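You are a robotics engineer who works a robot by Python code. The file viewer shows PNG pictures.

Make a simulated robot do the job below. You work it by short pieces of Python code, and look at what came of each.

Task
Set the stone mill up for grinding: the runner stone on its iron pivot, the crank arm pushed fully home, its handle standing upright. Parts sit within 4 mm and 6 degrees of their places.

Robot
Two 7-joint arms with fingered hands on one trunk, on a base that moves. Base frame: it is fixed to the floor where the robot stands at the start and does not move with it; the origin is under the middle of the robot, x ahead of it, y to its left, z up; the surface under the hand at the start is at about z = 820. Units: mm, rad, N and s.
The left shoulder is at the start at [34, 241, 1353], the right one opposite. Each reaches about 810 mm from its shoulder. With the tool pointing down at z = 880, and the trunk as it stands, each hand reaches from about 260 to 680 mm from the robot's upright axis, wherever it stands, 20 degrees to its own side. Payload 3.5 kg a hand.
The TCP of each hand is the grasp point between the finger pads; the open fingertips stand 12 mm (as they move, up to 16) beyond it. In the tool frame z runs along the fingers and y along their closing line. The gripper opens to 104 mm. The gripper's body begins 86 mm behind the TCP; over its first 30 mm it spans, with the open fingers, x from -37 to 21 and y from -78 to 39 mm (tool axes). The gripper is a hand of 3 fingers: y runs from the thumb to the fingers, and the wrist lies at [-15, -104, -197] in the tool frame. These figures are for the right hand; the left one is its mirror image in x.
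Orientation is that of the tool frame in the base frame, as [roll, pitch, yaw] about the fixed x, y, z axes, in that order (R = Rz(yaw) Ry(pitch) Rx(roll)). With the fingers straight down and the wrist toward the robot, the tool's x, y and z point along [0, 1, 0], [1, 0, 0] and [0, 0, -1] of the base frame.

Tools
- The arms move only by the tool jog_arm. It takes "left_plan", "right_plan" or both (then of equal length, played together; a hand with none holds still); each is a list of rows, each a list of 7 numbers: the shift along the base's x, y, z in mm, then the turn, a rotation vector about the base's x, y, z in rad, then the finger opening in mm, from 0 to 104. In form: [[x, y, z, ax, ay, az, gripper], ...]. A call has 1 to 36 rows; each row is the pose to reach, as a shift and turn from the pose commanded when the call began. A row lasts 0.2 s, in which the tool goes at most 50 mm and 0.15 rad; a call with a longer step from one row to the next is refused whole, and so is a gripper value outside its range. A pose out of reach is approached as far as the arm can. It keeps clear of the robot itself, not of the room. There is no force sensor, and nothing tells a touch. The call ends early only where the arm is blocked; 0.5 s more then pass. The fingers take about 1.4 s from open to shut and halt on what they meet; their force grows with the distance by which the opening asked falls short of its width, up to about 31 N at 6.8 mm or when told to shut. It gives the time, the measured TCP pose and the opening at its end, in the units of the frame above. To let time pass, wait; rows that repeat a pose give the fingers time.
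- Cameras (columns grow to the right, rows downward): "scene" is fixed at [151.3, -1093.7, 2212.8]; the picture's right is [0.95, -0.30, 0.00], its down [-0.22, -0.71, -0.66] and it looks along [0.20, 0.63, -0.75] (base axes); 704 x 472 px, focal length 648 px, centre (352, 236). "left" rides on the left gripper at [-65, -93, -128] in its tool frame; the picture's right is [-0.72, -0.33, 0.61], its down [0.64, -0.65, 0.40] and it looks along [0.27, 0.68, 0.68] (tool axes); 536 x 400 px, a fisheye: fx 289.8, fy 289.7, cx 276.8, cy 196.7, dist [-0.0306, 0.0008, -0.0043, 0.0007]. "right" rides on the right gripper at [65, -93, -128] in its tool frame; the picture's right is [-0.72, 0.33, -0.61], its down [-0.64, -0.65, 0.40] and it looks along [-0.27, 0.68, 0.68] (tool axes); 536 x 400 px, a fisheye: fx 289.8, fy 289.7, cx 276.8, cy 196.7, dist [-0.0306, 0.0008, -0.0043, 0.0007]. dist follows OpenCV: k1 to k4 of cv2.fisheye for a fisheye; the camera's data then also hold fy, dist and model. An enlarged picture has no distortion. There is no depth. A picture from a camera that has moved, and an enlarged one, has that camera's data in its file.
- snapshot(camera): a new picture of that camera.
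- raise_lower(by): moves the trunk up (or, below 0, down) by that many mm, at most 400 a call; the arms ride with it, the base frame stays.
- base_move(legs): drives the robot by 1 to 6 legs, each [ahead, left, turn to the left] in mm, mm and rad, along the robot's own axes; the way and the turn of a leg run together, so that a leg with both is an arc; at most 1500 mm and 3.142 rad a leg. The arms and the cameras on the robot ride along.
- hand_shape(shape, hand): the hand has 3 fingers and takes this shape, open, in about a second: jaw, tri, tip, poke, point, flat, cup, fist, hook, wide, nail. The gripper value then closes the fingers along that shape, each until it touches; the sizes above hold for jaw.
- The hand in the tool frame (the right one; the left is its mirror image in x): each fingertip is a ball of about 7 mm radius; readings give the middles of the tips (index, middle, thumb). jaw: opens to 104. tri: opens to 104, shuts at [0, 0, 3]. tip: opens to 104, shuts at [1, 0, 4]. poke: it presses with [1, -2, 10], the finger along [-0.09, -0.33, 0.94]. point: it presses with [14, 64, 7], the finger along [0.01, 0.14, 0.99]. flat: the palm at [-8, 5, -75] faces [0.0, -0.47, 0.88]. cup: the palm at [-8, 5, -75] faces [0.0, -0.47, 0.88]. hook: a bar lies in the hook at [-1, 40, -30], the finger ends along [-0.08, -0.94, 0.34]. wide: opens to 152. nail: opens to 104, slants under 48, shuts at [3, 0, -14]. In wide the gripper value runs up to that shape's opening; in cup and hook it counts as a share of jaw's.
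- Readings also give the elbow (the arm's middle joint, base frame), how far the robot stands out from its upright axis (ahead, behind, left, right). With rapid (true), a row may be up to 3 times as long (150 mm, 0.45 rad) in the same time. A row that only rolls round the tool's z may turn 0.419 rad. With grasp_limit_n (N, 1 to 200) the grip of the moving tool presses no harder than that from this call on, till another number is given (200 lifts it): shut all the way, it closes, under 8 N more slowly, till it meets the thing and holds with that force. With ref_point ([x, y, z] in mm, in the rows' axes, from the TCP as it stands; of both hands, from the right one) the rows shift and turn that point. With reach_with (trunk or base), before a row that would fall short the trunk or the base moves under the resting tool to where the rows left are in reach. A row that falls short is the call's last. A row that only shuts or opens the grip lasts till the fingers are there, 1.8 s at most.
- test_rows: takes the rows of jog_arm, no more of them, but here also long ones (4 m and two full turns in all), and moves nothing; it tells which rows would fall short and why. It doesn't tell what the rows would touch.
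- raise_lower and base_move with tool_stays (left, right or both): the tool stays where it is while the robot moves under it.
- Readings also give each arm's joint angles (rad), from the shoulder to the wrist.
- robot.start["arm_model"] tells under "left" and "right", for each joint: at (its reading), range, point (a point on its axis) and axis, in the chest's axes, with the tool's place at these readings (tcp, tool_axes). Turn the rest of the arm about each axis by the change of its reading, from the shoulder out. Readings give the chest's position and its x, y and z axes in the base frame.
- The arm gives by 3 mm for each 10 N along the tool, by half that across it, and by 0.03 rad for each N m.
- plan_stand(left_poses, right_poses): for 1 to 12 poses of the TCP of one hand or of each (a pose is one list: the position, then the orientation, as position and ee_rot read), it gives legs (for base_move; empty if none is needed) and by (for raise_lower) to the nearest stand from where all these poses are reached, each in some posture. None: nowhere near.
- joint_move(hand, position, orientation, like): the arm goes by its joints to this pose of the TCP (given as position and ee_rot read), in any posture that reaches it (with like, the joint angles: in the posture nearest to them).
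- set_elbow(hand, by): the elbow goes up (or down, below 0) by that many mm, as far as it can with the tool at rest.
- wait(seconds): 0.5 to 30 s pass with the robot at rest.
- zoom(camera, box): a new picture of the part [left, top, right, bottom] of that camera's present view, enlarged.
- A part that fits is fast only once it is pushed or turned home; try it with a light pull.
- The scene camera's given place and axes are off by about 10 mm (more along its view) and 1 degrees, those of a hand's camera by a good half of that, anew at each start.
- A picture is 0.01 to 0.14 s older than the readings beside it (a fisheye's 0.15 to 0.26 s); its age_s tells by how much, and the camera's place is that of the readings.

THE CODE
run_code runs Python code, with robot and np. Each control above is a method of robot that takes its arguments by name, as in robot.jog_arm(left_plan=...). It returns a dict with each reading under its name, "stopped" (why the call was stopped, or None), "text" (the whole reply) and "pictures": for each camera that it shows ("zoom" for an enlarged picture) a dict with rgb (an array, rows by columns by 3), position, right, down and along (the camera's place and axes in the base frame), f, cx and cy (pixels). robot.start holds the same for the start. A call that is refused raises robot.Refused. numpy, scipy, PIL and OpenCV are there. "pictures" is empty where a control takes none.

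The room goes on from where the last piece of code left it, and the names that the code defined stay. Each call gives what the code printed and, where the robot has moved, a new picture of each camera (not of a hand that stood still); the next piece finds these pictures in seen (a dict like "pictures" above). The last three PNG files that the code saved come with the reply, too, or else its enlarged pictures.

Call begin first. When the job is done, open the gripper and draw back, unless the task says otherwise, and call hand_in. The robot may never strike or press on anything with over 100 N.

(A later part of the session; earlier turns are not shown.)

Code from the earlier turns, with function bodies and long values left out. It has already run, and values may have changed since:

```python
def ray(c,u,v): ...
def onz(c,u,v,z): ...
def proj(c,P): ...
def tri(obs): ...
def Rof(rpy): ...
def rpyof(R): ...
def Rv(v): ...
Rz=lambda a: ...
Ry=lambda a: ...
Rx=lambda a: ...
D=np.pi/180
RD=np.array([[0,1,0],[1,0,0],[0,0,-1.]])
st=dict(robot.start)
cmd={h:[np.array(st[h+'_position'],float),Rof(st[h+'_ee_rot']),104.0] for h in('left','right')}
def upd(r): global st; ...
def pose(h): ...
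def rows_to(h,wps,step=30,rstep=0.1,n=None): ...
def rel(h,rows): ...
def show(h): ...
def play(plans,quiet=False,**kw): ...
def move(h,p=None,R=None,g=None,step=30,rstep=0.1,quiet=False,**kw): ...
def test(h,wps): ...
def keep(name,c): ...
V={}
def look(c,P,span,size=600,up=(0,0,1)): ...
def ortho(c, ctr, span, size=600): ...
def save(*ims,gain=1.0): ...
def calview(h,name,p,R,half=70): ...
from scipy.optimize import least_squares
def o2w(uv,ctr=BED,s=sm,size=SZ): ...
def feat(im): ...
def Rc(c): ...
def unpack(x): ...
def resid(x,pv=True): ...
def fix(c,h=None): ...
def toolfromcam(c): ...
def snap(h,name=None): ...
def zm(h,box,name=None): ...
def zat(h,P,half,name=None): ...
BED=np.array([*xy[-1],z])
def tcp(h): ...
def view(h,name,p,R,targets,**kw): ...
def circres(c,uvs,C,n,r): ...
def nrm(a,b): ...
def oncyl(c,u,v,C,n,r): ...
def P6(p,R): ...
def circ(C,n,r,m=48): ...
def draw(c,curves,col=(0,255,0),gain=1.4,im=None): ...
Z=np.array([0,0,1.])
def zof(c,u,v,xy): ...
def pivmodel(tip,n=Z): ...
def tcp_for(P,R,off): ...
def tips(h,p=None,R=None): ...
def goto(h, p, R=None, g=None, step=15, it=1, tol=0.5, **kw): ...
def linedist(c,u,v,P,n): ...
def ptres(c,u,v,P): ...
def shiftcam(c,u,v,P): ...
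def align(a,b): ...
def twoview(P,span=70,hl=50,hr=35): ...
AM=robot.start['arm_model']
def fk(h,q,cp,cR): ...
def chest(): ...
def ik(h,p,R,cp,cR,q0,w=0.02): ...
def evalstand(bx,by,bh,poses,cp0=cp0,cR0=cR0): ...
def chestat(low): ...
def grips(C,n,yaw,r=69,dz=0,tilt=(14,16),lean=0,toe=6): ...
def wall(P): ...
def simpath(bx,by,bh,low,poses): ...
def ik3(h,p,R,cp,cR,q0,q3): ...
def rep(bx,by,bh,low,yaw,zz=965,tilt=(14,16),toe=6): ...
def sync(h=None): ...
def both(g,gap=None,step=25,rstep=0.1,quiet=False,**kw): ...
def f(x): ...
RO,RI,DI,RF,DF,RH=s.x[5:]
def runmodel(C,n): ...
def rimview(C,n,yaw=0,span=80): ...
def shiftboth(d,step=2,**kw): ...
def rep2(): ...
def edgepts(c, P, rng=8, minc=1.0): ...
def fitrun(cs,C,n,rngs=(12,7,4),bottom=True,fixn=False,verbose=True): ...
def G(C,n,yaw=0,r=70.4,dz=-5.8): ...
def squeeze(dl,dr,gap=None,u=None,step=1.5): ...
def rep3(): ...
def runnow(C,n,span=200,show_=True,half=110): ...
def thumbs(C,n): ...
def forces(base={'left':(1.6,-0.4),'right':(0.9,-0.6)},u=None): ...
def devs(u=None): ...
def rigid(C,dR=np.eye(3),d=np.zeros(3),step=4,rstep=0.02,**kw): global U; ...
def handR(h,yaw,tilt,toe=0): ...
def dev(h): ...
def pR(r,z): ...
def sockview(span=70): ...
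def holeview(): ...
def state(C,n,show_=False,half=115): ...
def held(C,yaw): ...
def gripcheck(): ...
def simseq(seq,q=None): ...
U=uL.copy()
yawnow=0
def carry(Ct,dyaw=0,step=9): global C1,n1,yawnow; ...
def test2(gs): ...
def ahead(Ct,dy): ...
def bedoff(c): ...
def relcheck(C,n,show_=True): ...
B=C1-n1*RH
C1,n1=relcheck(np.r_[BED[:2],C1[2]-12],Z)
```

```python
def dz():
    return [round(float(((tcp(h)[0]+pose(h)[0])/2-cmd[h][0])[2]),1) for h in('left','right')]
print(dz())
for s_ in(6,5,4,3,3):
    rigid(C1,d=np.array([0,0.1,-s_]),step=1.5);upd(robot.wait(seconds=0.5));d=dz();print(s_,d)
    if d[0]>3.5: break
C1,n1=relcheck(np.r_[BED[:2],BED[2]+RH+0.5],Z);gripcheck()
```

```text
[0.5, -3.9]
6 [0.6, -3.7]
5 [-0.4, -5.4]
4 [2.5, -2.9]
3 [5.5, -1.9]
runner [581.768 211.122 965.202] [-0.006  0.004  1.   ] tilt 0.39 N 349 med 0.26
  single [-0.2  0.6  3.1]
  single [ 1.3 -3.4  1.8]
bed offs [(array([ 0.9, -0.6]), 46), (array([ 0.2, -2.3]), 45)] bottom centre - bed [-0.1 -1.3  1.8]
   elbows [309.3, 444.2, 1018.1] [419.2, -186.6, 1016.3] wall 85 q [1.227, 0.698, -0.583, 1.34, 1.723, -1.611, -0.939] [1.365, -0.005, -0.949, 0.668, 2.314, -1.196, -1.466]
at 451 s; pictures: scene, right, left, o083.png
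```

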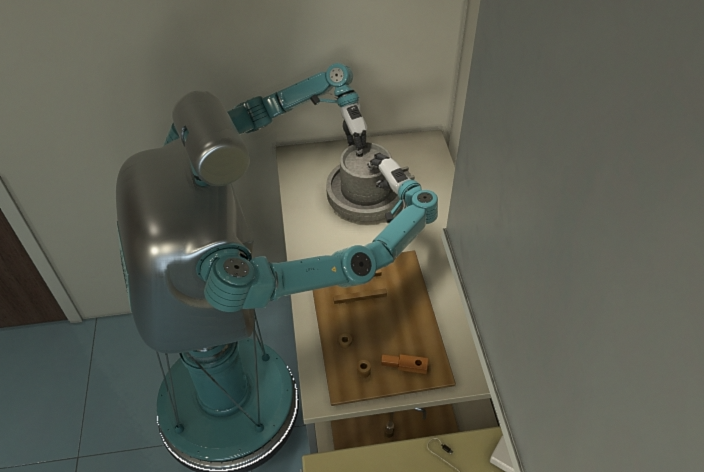

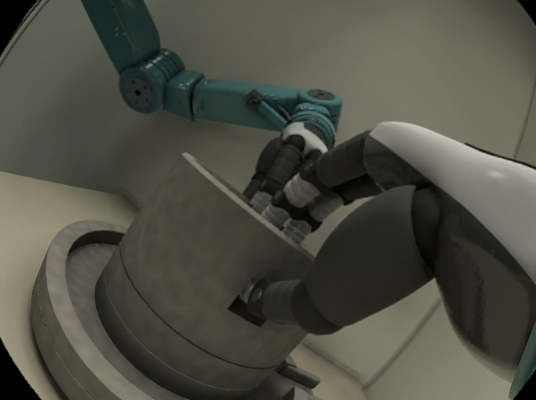

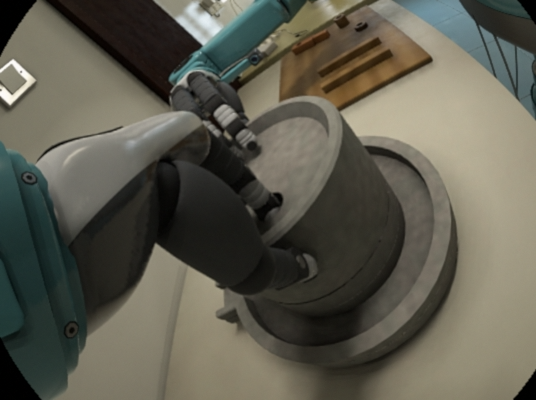

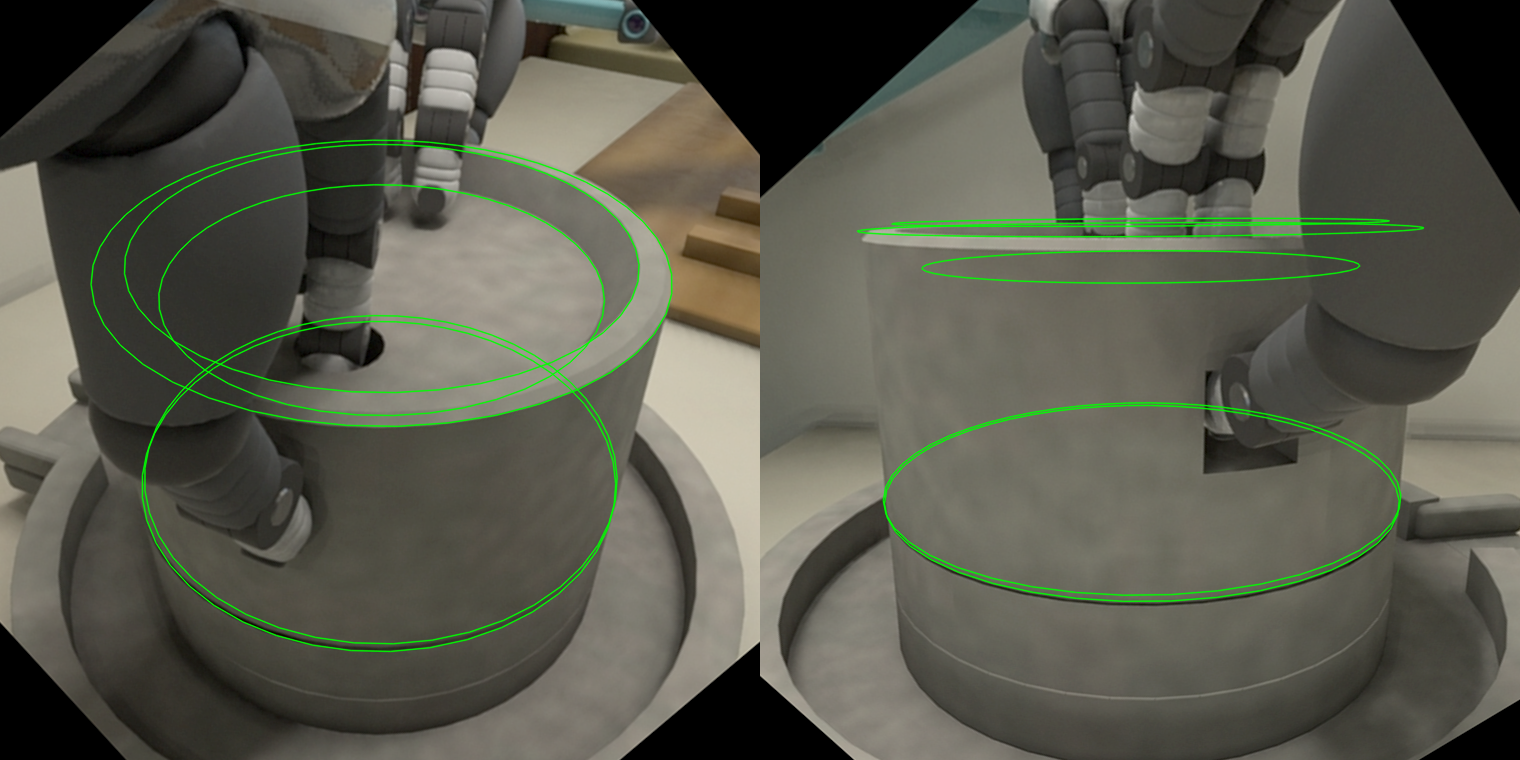

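```python
move('right',cmd['right'][0]-Z*3.5,step=1.5,quiet=True)
move('left',cmd['left'][0]+Z*3,step=1.5,quiet=True);upd(robot.wait(seconds=0.5));print(dz())
move('left',g=36,quiet=True);upd(robot.wait(seconds=0.5));print(dz())
uR=-U/np.linalg.norm(U);uR[2]=0
move('right',cmd['right'][0]+uR*21,step=3,quiet=True);upd(robot.wait(seconds=0.5));dev('right');dev('left')
both({'left':(cmd['left'][0]+Z*45,cmd['left'][1]),'right':(cmd['right'][0]+Z*45,cmd['right'][1])},None,step=6,quiet=True);gripcheck()
both({'left':(np.array([520,230,1030.]),handR('left',45,5)),'right':(np.array([570,70,1000.]),handR('right',-10,35))},None,step=15,rstep=0.06,quiet=True);gripcheck()
move('right',g=100,quiet=True);move('left',g=95,quiet=True);upd(robot.wait(seconds=0.5))
C1,n1=relcheck(np.r_[BED[:2],BED[2]+RH+1],Z)
```

```text
[2.5, 0.6]
[0.9, 0.3]
right dev [-0.6  0.7  0. ] rot [ 0.1 -0.   0.1] gap 30.4 [[9.4, 21.2, 4.5], [-8.8, 22.3, 3.9], [0.8, -23.2, 3.4]] world [[-29.1, 262.3, 57.5], [-11.4, 266.6, 57.8], [-15.6, 234.1, 24.9]]
left dev [-0.2  1.2  0.9] rot [-0.  -0.1 -0.1] gap 33.9 [[0.8, 25.7, 4.4], [8.9, -4.1, -47.7], [0.3, -26.3, 2.1]] world [[-37.0, 351.5, 41.6], [-34.5, 391.3, 87.1], [-48.0, 401.8, 34.6]]
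   elbows [314.9, 441.1, 1037.4] [426.7, -215.3, 1033.7] wall 87 q [1.314, 0.686, -0.571, 1.326, 1.742, -1.677, -0.873] [1.414, 0.082, -0.972, 0.796, 2.346, -1.18, -1.356]
STOPPED stopped in row 9 (left hand): the arm was blocked; the commanded pose is now the measured one
time: 464.0
left_position: [532.2, 239.8, 1018.4]
left_ee_rot: [3.031, 0.021, 0.624]
left_finger_gap: 35.4
left_shape: tip
left_fingertips: [[0.8, 25.7, 4.4], [8.9, -4.1, -47.7], [0.3, -26.3, 2.1]]
left_joint angles: [1.206, 0.785, -0.482, 1.85, 1.501, -1.553, -0.194]
left_elbow: [287.1, 465.6, 1025.4]
right_position: [577.1, 90.3, 999.1]
right_ee_rot: [2.475, -0.024, 3.077]
right_finger_gap: 30.3
right_shape: tri
right_fingertips: [[9.4, 21.2, 4.5], [-8.8, 22.3, 3.9], [0.8, -23.2, 3.4]]
right_joint angles: [1.428, 0.483, -1.169, 1.506, 2.094, -0.689, -0.838]
right_elbow: [410.4, -332.5, 1039.7]
left joints allow a turn about the tool's z of: [2.618, -3.491]
right joints allow a turn about the tool's z of: [0.349, -1.571]
trunk travel left (down, up): [-222.0, 533.0]
robot x, y, heading: [31.7, 3.6, 0.07]
stands out: [602.0, 240.0, 522.0, 432.0]
chest position: [99.2, 5.4, 1127.8]
chest axes: [[0.9775, 0.0697, -0.1989], [-0.0711, 0.9975, -0.0001], [0.1984, 0.0143, 0.98]]
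stopped in row 9 (left hand): the arm was blocked; the commanded pose is now the measured one
left pos [ 532.2  239.8 1018.4] err [ 12.2   9.8 -11.6] roterr [-1.799  0.051 -9.233] gap 35.4 q [1.206, 0.785, -0.482, 1.85, 1.501, -1.553, -0.194] elb [287.1, 465.6, 1025.4]
right pos [577.1  90.3 999.1] err [ 7.1 20.3 -0.9] roterr [3.336 0.985 6.259] gap 30.3 q [1.428, 0.483, -1.169, 1.506, 2.094, -0.689, -0.838] elb [410.4, -332.5, 1039.7]
   elbows [287.1, 465.6, 1025.4] [410.4, -332.5, 1039.7] wall 68 q [1.206, 0.785, -0.482, 1.85, 1.501, -1.553, -0.194] [1.428, 0.483, -1.169, 1.506, 2.094, -0.689, -0.838]
runner [582.135 211.619 964.905] [-0.001 -0.005  1.   ] tilt 0.27 N 468 med 0.16
  single [-0.7  0.7  2.7]
  single [-0.1 -0.5  1.6]
bed offs [(array([ 0.3, -0.4]), 42), (array([ 0.3, -0.4]), 46)] bottom centre - bed [-0.  -0.1  1.5]
at 471 s; pictures: scene, right, left, o084.png
```

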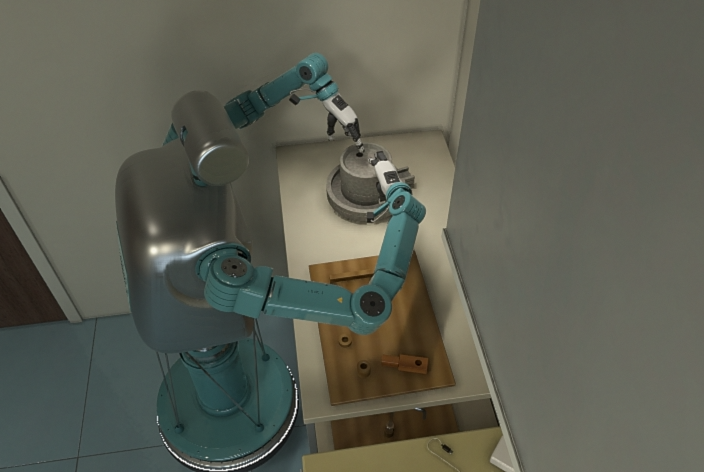

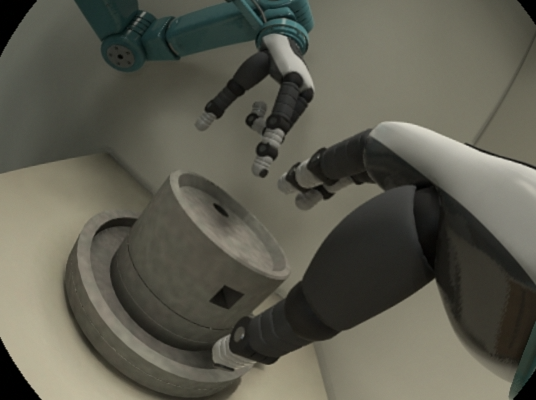

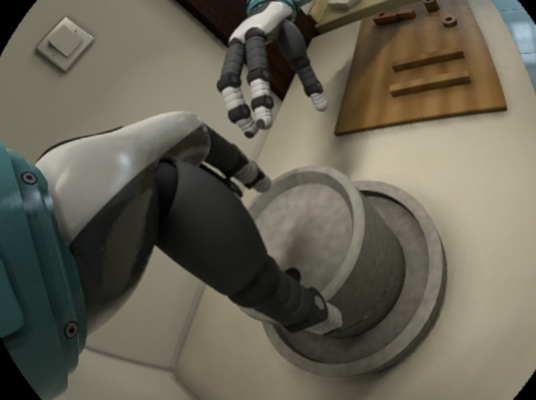

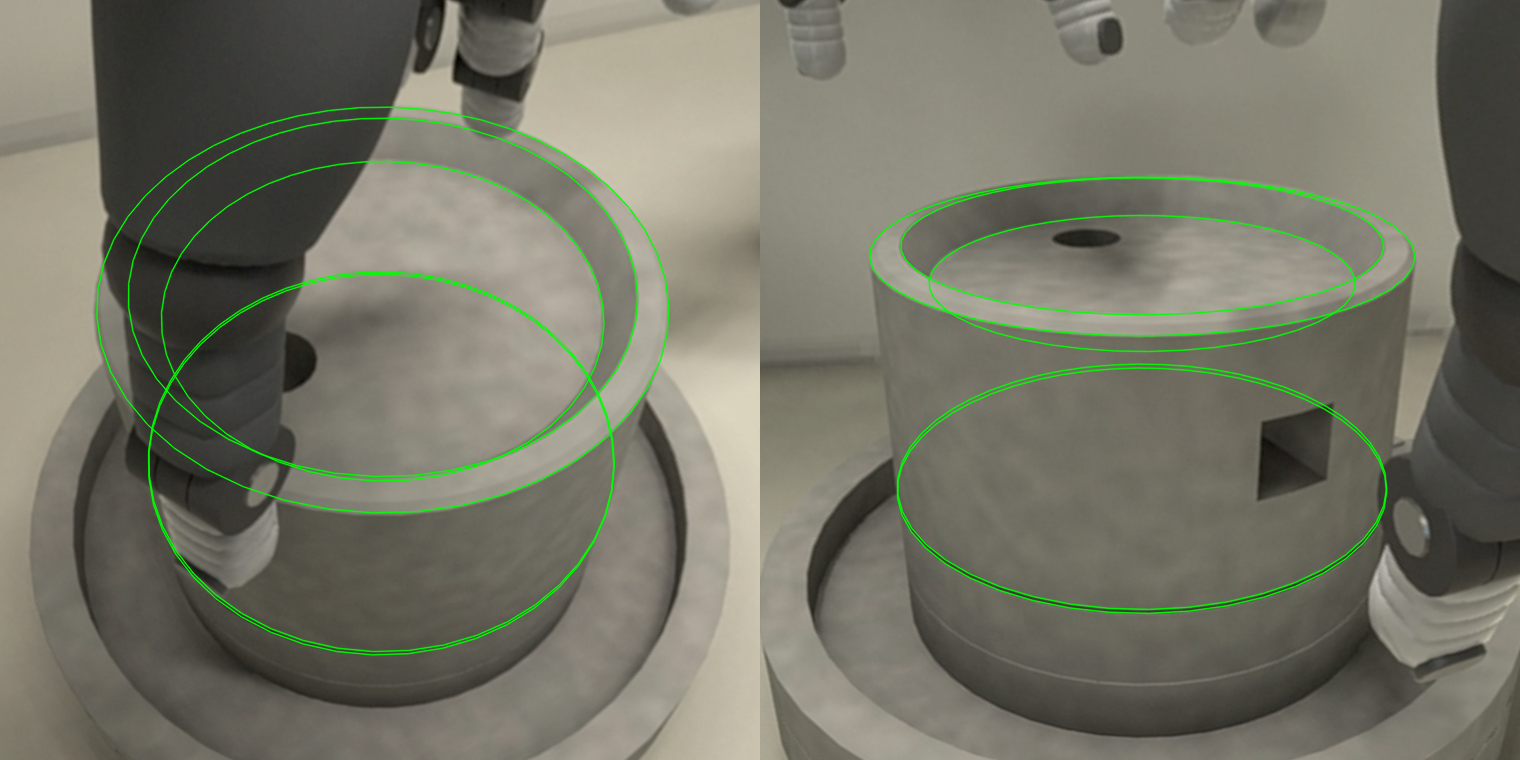

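```python
import inspect
c=robot.snapshot(camera='scene')['pictures']['scene']
from PIL import Image
Image.fromarray(c['rgb']).resize((1408,944),Image.LANCZOS).save('scene.png')
gripcheck()
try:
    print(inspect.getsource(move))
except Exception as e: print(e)
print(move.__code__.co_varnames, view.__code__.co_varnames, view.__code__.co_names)
print(handR('right',0,0), handR('right',0,0.5), handR('right',0.3,0))
print(chestat(448), chest())
```

```text
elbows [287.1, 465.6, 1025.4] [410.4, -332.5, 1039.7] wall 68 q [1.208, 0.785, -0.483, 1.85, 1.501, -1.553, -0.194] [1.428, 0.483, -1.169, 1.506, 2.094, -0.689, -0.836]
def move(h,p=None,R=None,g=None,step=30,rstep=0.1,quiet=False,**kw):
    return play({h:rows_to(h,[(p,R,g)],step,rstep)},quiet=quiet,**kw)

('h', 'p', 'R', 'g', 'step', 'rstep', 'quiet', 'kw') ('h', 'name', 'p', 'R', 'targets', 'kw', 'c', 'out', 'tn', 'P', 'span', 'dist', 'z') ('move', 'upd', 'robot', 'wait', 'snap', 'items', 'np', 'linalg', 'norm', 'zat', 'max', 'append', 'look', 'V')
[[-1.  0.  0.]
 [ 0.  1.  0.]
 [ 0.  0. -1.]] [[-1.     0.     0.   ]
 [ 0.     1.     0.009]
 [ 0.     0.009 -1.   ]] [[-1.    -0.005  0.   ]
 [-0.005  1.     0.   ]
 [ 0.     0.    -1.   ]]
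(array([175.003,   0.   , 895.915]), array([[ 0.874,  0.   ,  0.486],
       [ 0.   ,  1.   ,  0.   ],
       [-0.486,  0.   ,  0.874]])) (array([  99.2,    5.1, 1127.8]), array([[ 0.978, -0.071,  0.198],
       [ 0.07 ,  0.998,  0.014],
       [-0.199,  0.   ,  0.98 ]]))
at 471 s; pictures: scene.png
```

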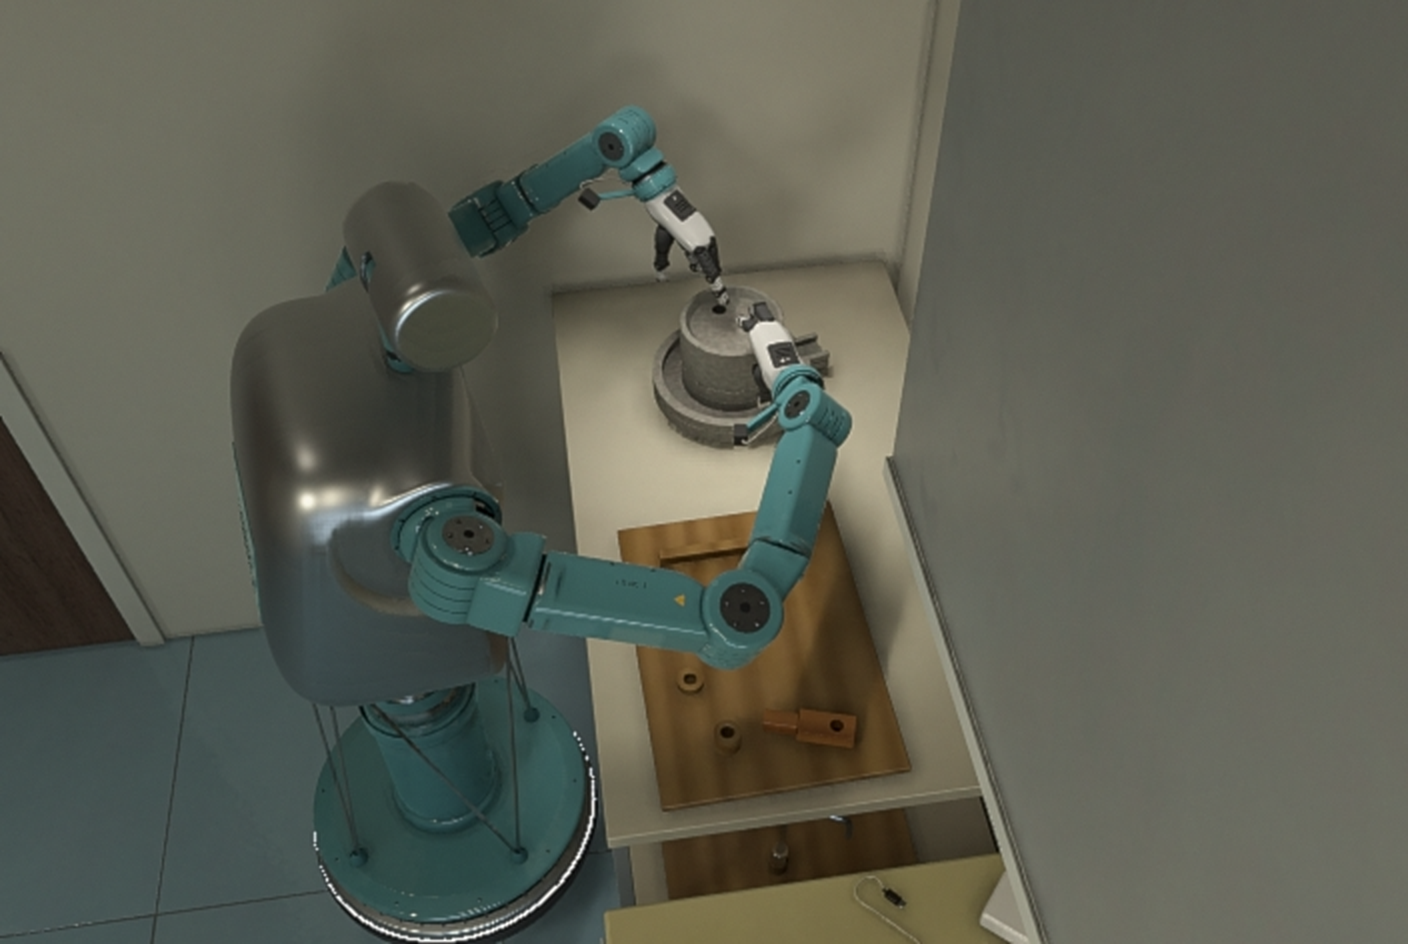

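```python
upd(robot.set_elbow(hand='left',by=-45)); print(st['stopped']); gripcheck(); sync()
```

```text
None
   elbows [316.6, 411.6, 978.6] [411.8, -328.4, 1040.5] wall 116 q [1.1, 0.532, -0.19, 1.85, 1.299, -1.836, -0.241] [1.431, 0.485, -1.171, 1.51, 2.093, -0.689, -0.834]
at 472 s; pictures: scene
```

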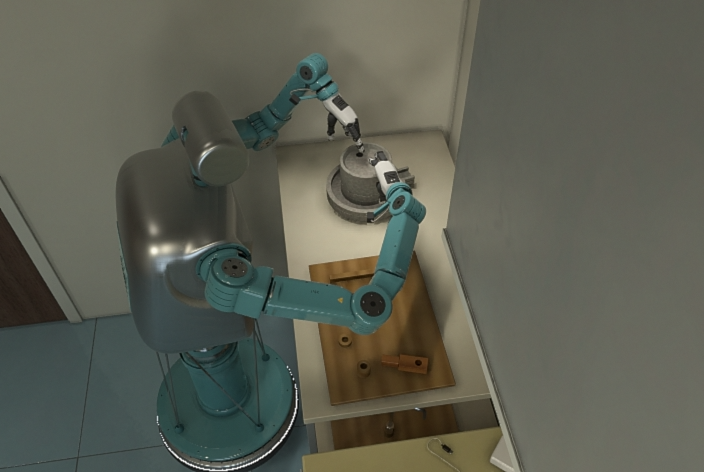

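```python
for i in range(3):
    upd(robot.raise_lower(by=60)); print(st['stopped'],st['left_position'],st['right_position']); gripcheck(); sync()
    if st['stopped'] or wall(np.array(st['left_elbow']))<90: break
print(st['trunk travel left (down, up)'])
```

```text
None [533.4, 239.2, 1076.9] [579.1, 90.3, 1057.3]
   elbows [292.2, 430.8, 1065.3] [378.9, -271.4, 1032.9] wall 101 q [1.119, 0.641, -0.358, 1.763, 1.382, -1.676, -0.264] [1.114, 0.23, -0.642, 1.388, 1.649, -1.075, -0.771]
None [532.6, 237.8, 1137.3] [577.9, 89.2, 1116.3]
   elbows [275.5, 435.1, 1141.8] [359.7, -235.4, 1085.8] wall 100 q [1.127, 0.656, -0.438, 1.682, 1.405, -1.618, -0.298] [1.037, 0.099, -0.459, 1.281, 1.513, -1.218, -0.84]
None [534.0, 236.6, 1197.8] [578.7, 89.5, 1176.1]
   elbows [271.9, 428.8, 1206.4] [348.9, -215.1, 1152.2] wall 106 q [1.119, 0.637, -0.463, 1.616, 1.396, -1.606, -0.335] [1.016, 0.033, -0.37, 1.192, 1.45, -1.281, -0.899]
[-402.0, 353.0]
at 476 s; pictures: scene, right, left
```

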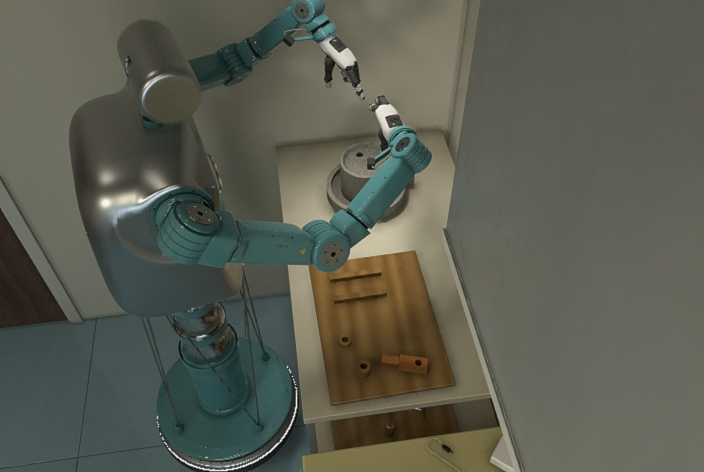

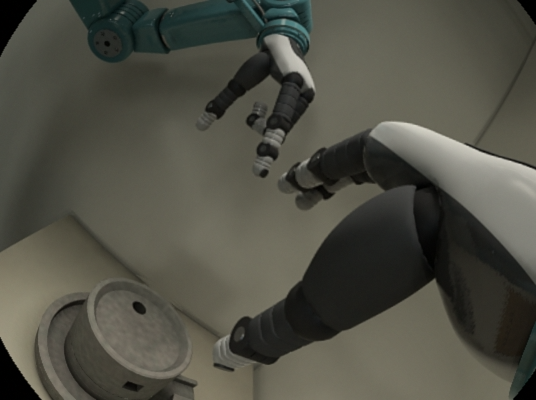

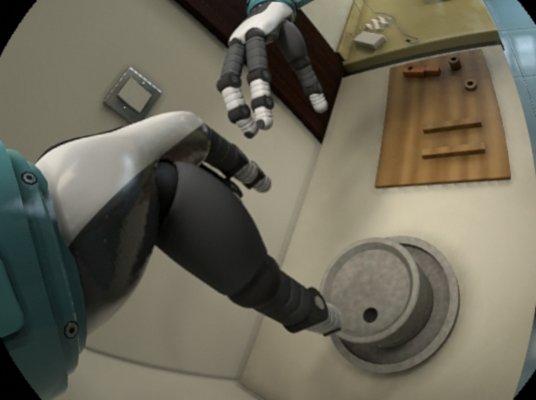

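```python
print([k for k in V.keys() if 'hd' in k or 'floor' in k or 'cr' in k])
save(V['r14hdL'],V['floor1'])
```

```text
['r13cr', 'r13crL', 'r13hd', 'r13hdL', 'r14hd', 'r14hdL', 'r15cr', 'r15crL', 'floor1']
at 476 s; pictures: o085.png
```

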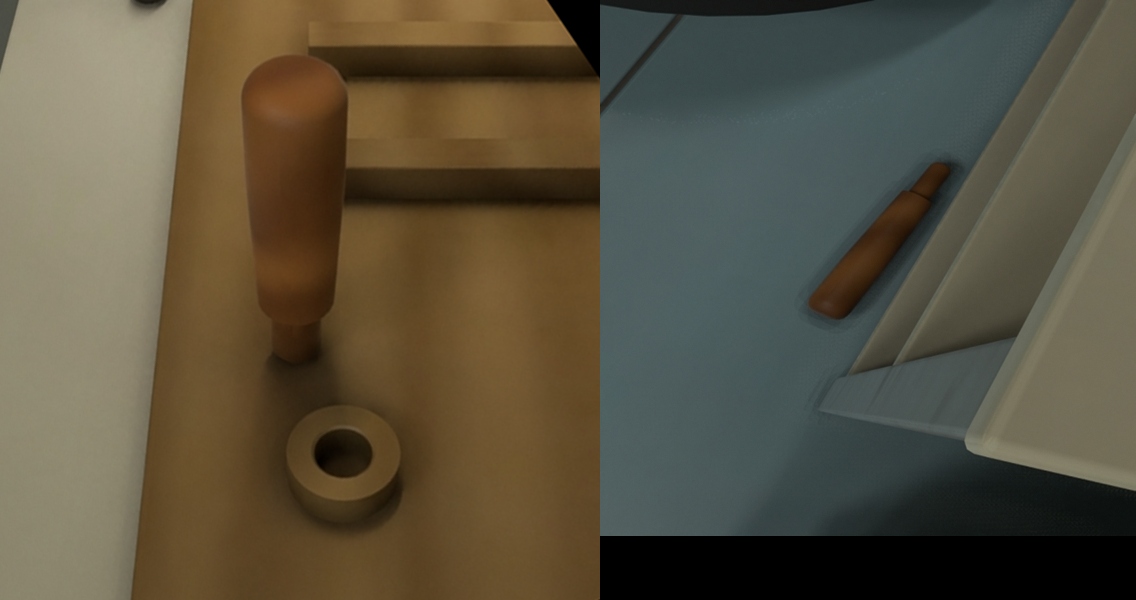

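```python
c=V['floor1'];print({k:(np.round(v,3) if k!='rgb' else v.shape) for k,v in c.items() if k in('position','right','down','along','f','cx','cy','rgb')})
z=robot.zoom(camera='scene',box=[280,360,520,472])['pictures']['zoom']
save(z,gain=1.5)
l=snap('left')
z2=zm('left',[340,0,480,110]); save(z2,gain=1.3)
```

```text
{'position': array([ 191.136, -427.375, 1072.165]), 'right': array([0.787, 0.057, 0.614]), 'down': array([ 0.375, -0.835, -0.403]), 'along': array([ 0.49 ,  0.548, -0.678]), 'f': np.float64(1077.8), 'cx': np.float64(1128.6), 'cy': np.float64(-243.8), 'rgb': (536, 536, 3)}
at 476 s; pictures: o086.png, o087.png
```

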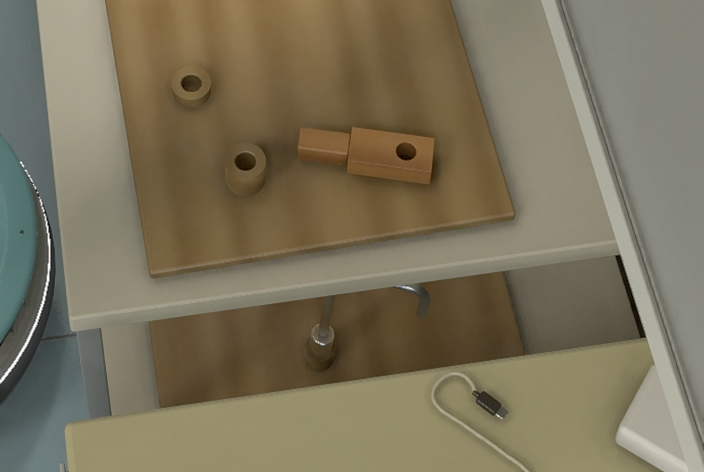

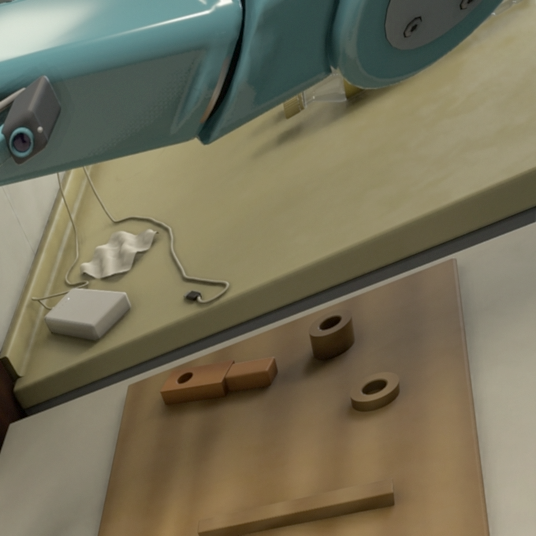

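```python
upd(robot.base_move(legs=[[-350,0,0]])); print(st['stopped'],st['robot x, y, heading']); sync(); gripcheck()
print(st['left_position'],st['right_position'])
```

```text
None [-319.0, -26.3, 0.076]
   elbows [-79.9, 402.9, 1206.8] [1.2, -243.8, 1153.9] wall 193 q [1.119, 0.639, -0.461, 1.618, 1.398, -1.607, -0.333] [1.018, 0.033, -0.37, 1.196, 1.45, -1.281, -0.895]
[183.9, 216.2, 1198.4] [231.4, 67.7, 1178.4]
at 479 s; pictures: scene, right, left
```

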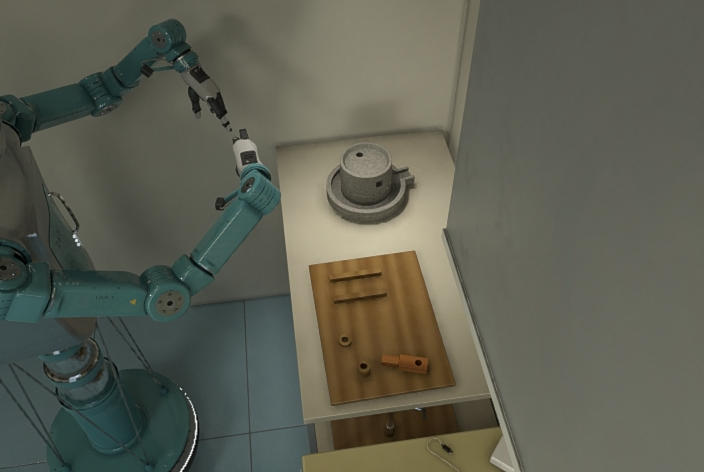

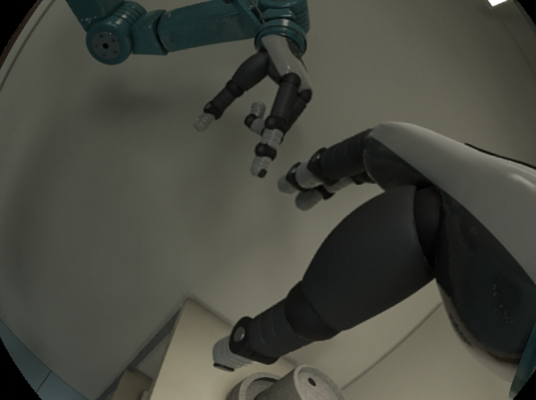

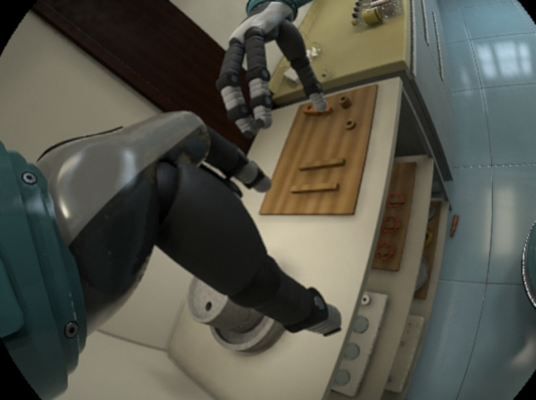

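```python
z=zm('left',[330,140,500,400],'shelfL'); save(z,gain=1.4)
Rr=Rz(-20*D)@RD
print(test('right',[((130,-200,1050),Rr)]))
move('right',(130,-200,1050),Rr,step=40); gripcheck()
```

```text
every row is in reach
right fingertips at the last pose, as now bent (base frame): [[187.0, -211.0, 1047.0], [181.0, -228.0, 1046.0], [76.0, -180.0, 1048.0]]
{'stopped': None, 'text': 'every row is in reach\nright fingertips at the last pose, as now bent (base frame): [[187.0, -211.0, 1047.0], [181.0, -228.0, 1046.0], [76.0, -180.0, 1048.0]]', 'every row is in reach': '', 'right fingertips at the last pose, as now bent (base frame)': [[187.0, -211.0, 1047.0], [181.0, -228.0, 1046.0], [76.0, -180.0, 1048.0]], 'pictures': {}}
right pos [ 130.5 -199.3 1049.5] err [ 0.5  0.7 -0.5] roterr [0.008 0.022 0.073] gap 97.3 q [0.744, 0.63, -0.78, 2.244, 0.358, -2.005, 1.283] elb [-69.6, -412.1, 1119.3]
   elbows [-79.6, 404.2, 1206.7] [-69.6, -412.1, 1119.3] wall 192 q [1.117, 0.639, -0.461, 1.618, 1.396, -1.606, -0.335] [0.744, 0.63, -0.78, 2.244, 0.358, -2.005, 1.283]
at 483 s; pictures: scene, right, o088.png
```

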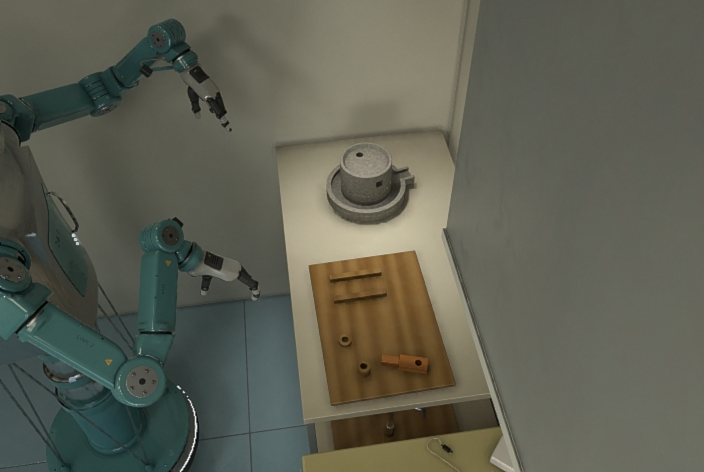

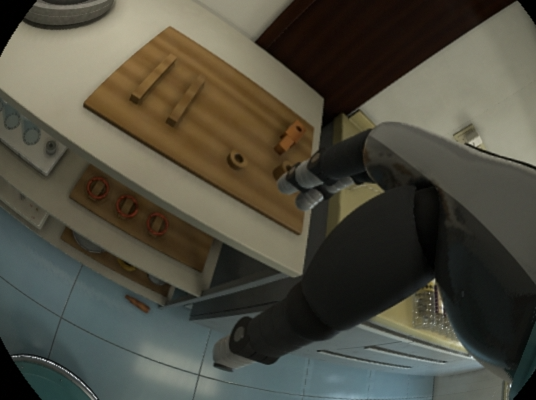

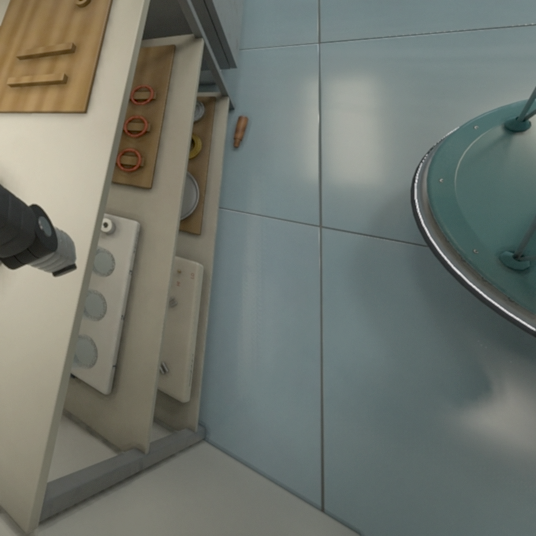

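```python
Rr=Rz(0*D)@RD
r=test('right',[((30,-330,800),Rr),((0,-330,680),Rr@Rx(-0*D))])
move('right',(60,-330,850),Rr,step=40); gripcheck()
```

```text
every row is in reach
right fingertips at the last pose, as now bent (base frame): [[57.0, -321.0, 677.0], [57.0, -339.0, 676.0], [-58.0, -330.0, 678.0]]
right pos [  61.3 -330.2  848.7] err [ 1.3 -0.2 -1.3] roterr [-0.115  0.091  0.012] gap 97.3 q [0.098, 1.171, -0.806, 2.059, 0.131, -0.867, 1.267] elb [-214.0, -529.7, 1170.1]
   elbows [-74.8, 405.6, 1205.5] [-214.0, -529.7, 1170.1] wall 190 q [1.119, 0.639, -0.461, 1.618, 1.396, -1.606, -0.333] [0.098, 1.171, -0.806, 2.059, 0.131, -0.867, 1.267]
at 486 s; pictures: scene, right
```

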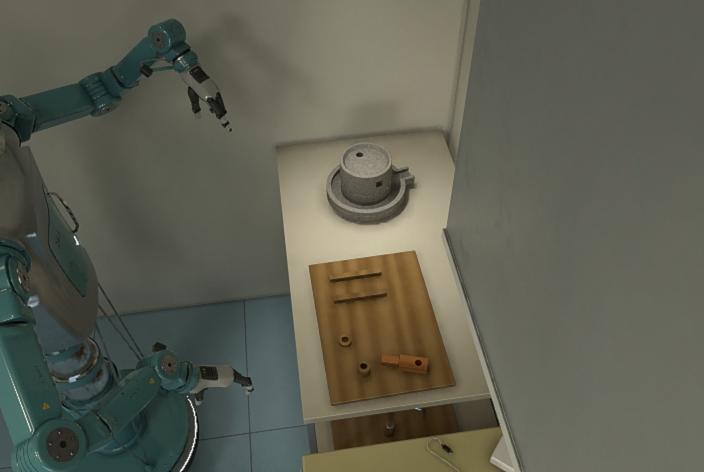

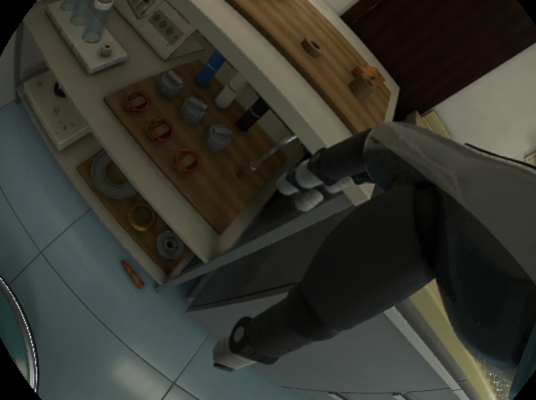

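```python
upd(robot.wait(seconds=0.6)); show('right')
c1=snap('right','sh1'); z1=zat('right',np.array([235,-323,20.]),70,'sh1z')
move('right',(-10,-330,680),Rr,step=40); upd(robot.wait(seconds=0.6)); show('right')
c2=snap('right','sh2'); z2=zat('right',np.array([235,-323,20.]),80,'sh2z')
save(look(z1,np.array([235,-323,20.]),380),look(z2,np.array([235,-323,20.]),380),gain=1.6)
save(look(c2,np.array([330,-150,300.]),1100,900),gain=1.6)
```

```text
right pos [  61.4 -330.2  848.8] err [ 1.4 -0.2 -1.2] roterr [-0.115  0.091  0.012] gap 97.3 q [0.098, 1.171, -0.806, 2.059, 0.131, -0.869, 1.265] elb [-214.0, -529.7, 1170.1]
right pos [ -11.  -329.4  680.5] err [-1.   0.6  0.5] roterr [-0.115  0.091  0.012] gap 97.3 q [-0.106, 0.805, -0.824, 1.52, -0.429, -0.543, 1.513] elb [-260.1, -465.4, 1081.0]
right pos [ -10.7 -329.4  680.9] err [-0.7  0.6  0.9] roterr [-0.115  0.091  0.012] gap 97.3 q [-0.106, 0.806, -0.824, 1.522, -0.428, -0.543, 1.511] elb [-260.1, -465.4, 1081.0]
at 488 s; pictures: scene, right, o089.png, o090.png
```

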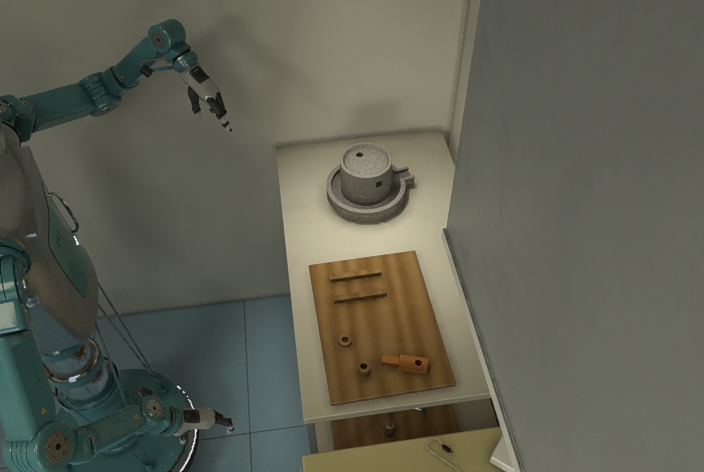

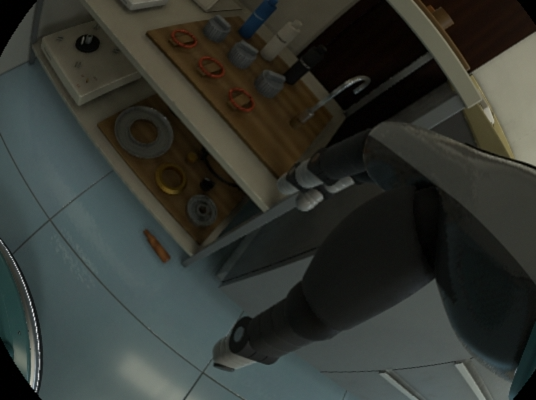

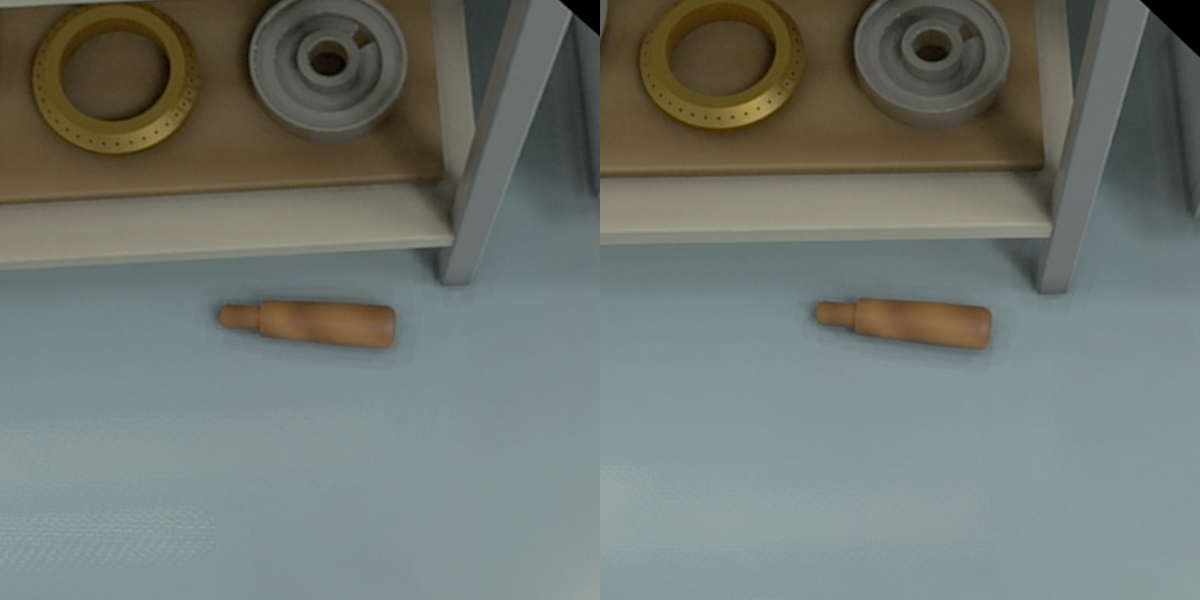

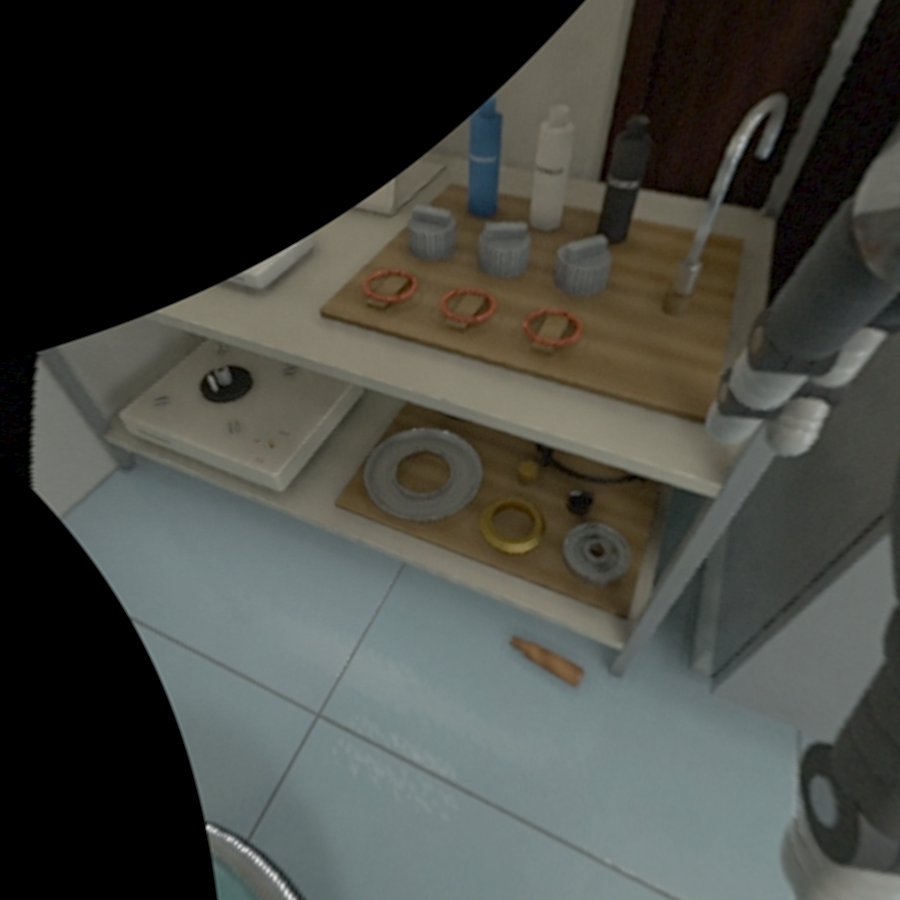

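```python
move('right',(-30,-330,800),Rr,step=40)
for i in range(5):
    lo=st['trunk travel left (down, up)'][0]
    if lo>-1: break
    upd(robot.raise_lower(by=max(-100,lo))); sync()
    print(st['stopped'],st['left_position'],st['right_position'],st['chest position'],st['trunk travel left (down, up)']); gripcheck()
    if st['stopped'] or wall(np.array(st['left_elbow']))<110: break
print(st['chest axes'],st['stands out'],st['robot x, y, heading'])
```

```text
right pos [ -30.4 -329.5  800.9] err [-0.4  0.5  0.9] roterr [-0.115  0.091 -0.046] gap 97.3 q [-0.248, 1.147, -0.764, 2.086, -0.269, -0.826, 1.518] elb [-262.2, -528.7, 1163.3]
None [183.5, 215.6, 1099.5] [-29.8, -331.3, 699.5] [-275.4, -22.4, 1209.1] [-302.0, 452.0]
   elbows [-68.4, 414.3, 1098.2] [-330.0, -491.3, 1031.8] wall 180 q [1.138, 0.677, -0.429, 1.733, 1.417, -1.616, -0.271] [-0.579, 0.855, -0.25, 2.112, -0.161, -0.731, 1.063]
None [183.8, 216.5, 1000.7] [-30.6, -330.4, 600.6] [-241.0, -20.3, 1107.1] [-202.0, 552.0]
   elbows [-52.0, 433.1, 993.5] [-373.5, -429.7, 920.5] wall 159 q [1.187, 0.756, -0.408, 1.888, 1.473, -1.604, -0.178] [-0.672, 0.552, 0.014, 2.162, -0.01, -0.648, 0.62]
None [184.1, 216.5, 900.1] [-29.7, -329.5, 500.8] [-198.8, -16.2, 1007.8] [-102.0, 652.0]
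   elbows [-34.8, 460.8, 896.5] [-374.3, -386.5, 832.7] wall 128 q [1.255, 0.855, -0.382, 2.059, 1.543, -1.576, -0.075] [-0.682, 0.375, 0.127, 2.189, 0.094, -0.548, 0.363]
None [182.7, 216.5, 800.9] [-29.0, -330.3, 401.3] [-150.2, -12.8, 909.4] [-2.0, 752.0]
   elbows [-24.0, 483.8, 799.8] [-362.6, -360.2, 761.8] wall 104 q [1.33, 0.979, -0.321, 2.236, 1.63, -1.515, 0.021] [-0.682, 0.295, 0.173, 2.196, 0.131, -0.405, 0.265]
[[0.8801, 0.0677, -0.47], [-0.0767, 0.9971, 0.0], [0.4686, 0.0361, 0.8827]] [560.0, 240.0, 564.0, 392.0] [-319.5, -26.3, 0.076]
at 497 s; pictures: scene, right, left
```

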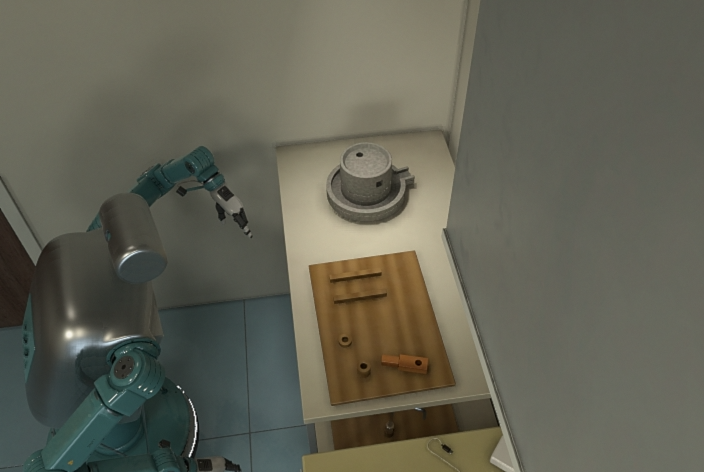

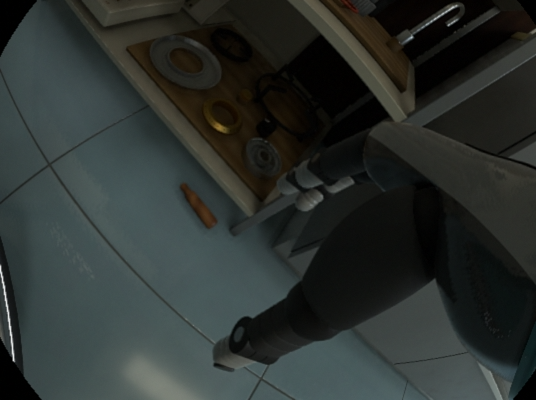

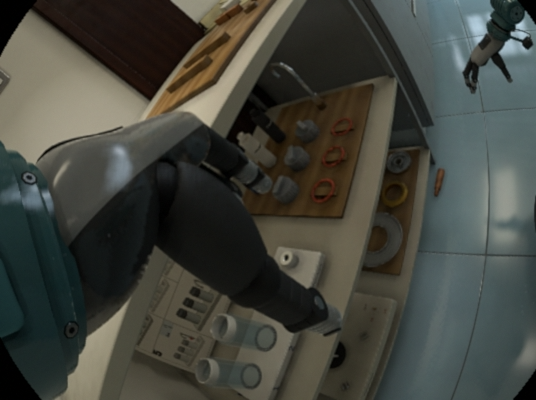

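```python
cp,cR=chest()
from scipy.optimize import minimize
def lowest(h,off,cp,cR,q4min=0.1):
    lo,hi=np.array(AM[h]['range']).T; lo=lo.copy(); lo[3]=q4min
    best=None
    for k in range(6):
        q0=np.array([0.4,0.1,0,0.3,0,0,0])+np.random.randn(7)*0.2
        f=lambda q:(lambda o:(o[0]+o[1]@off)[2])(fk(h,q,cp,cR))
        s=minimize(f,np.clip(q0,lo+.01,hi-.01),bounds=list(zip(lo,hi)))
        if best is None or s.fun<best.fun: best=s
    o=fk(h,best.x,cp,cR); return best.fun,best.x,o[0],o[1]
for off in [(0,0,0),(0,0,95),(0,45,84),(0,106,-19)]:
    for q4 in (0.035,0.2,0.35):
        zz,q,P,R=lowest('right',np.array(off,float),cp,cR,q4); print(off,q4,round(zz,1),q.round(2),P.round(0),(R.T@[0,0,-1]).round(2))
```

```text
(0, 0, 0) 0.035 93.4 [ 0.42 -0.07  0.83  0.2  -0.47  0.07 -0.13] [-114. -251.   93.] [0.07 0.47 0.88]
(0, 0, 0) 0.2 93.4 [ 0.39 -0.02  0.17  0.2  -0.07  0.07 -0.36] [-114. -251.   93.] [0.07 0.47 0.88]
(0, 0, 0) 0.35 95.1 [ 0.33 -0.06  0.39  0.35 -0.41 -0.01  0.02] [-114. -251.   95.] [0.07 0.47 0.88]
(0, 0, 95) 0.035 6.4 [ 0.42 -0.07  0.81  0.2   0.34  0.21 -0.28] [ -89. -272.   96.] [0.05 0.34 0.94]
(0, 0, 95) 0.2 6.4 [ 0.42 -0.07  0.82  0.2   0.28  0.2  -0.26] [ -88. -271.   96.] [0.05 0.34 0.94]
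(0, 0, 95) 0.35 8.1 [ 0.37 -0.12  0.81  0.35  0.17  0.13 -0.27] [ -86. -267.   97.] [0.05 0.34 0.94]
(0, 45, 84) 0.035 -1.7 [ 0.42 -0.07  0.82  0.2   0.3   0.06 -0.48] [-112. -247.   93.] [0.05 0.47 0.88]
(0, 45, 84) 0.2 -1.7 [ 0.43 -0.07  0.87  0.2   0.62  0.07 -0.67] [-111. -248.   93.] [0.05 0.47 0.88]
(0, 45, 84) 0.35 -0.0 [ 0.38 -0.12  0.83  0.35  0.1  -0.02 -0.41] [-112. -247.   95.] [0.05 0.47 0.88]
(0, 106, -19) 0.035 40.9 [ 0.42 -0.07  0.81  0.2   0.16 -0.33  0.32] [-140. -172.  109.] [0.05 0.76 0.65]
(0, 106, -19) 0.2 40.9 [ 0.4  -0.03  0.35  0.2   0.35 -0.32  0.4 ] [-154. -178.  109.] [0.05 0.76 0.65]
(0, 106, -19) 0.35 42.6 [ 0.37 -0.12  0.79  0.35  0.16 -0.41  0.37] [-138. -172.  111.] [0.05 0.76 0.65]
at 497 s; pictures: none, as the robot has not moved
```

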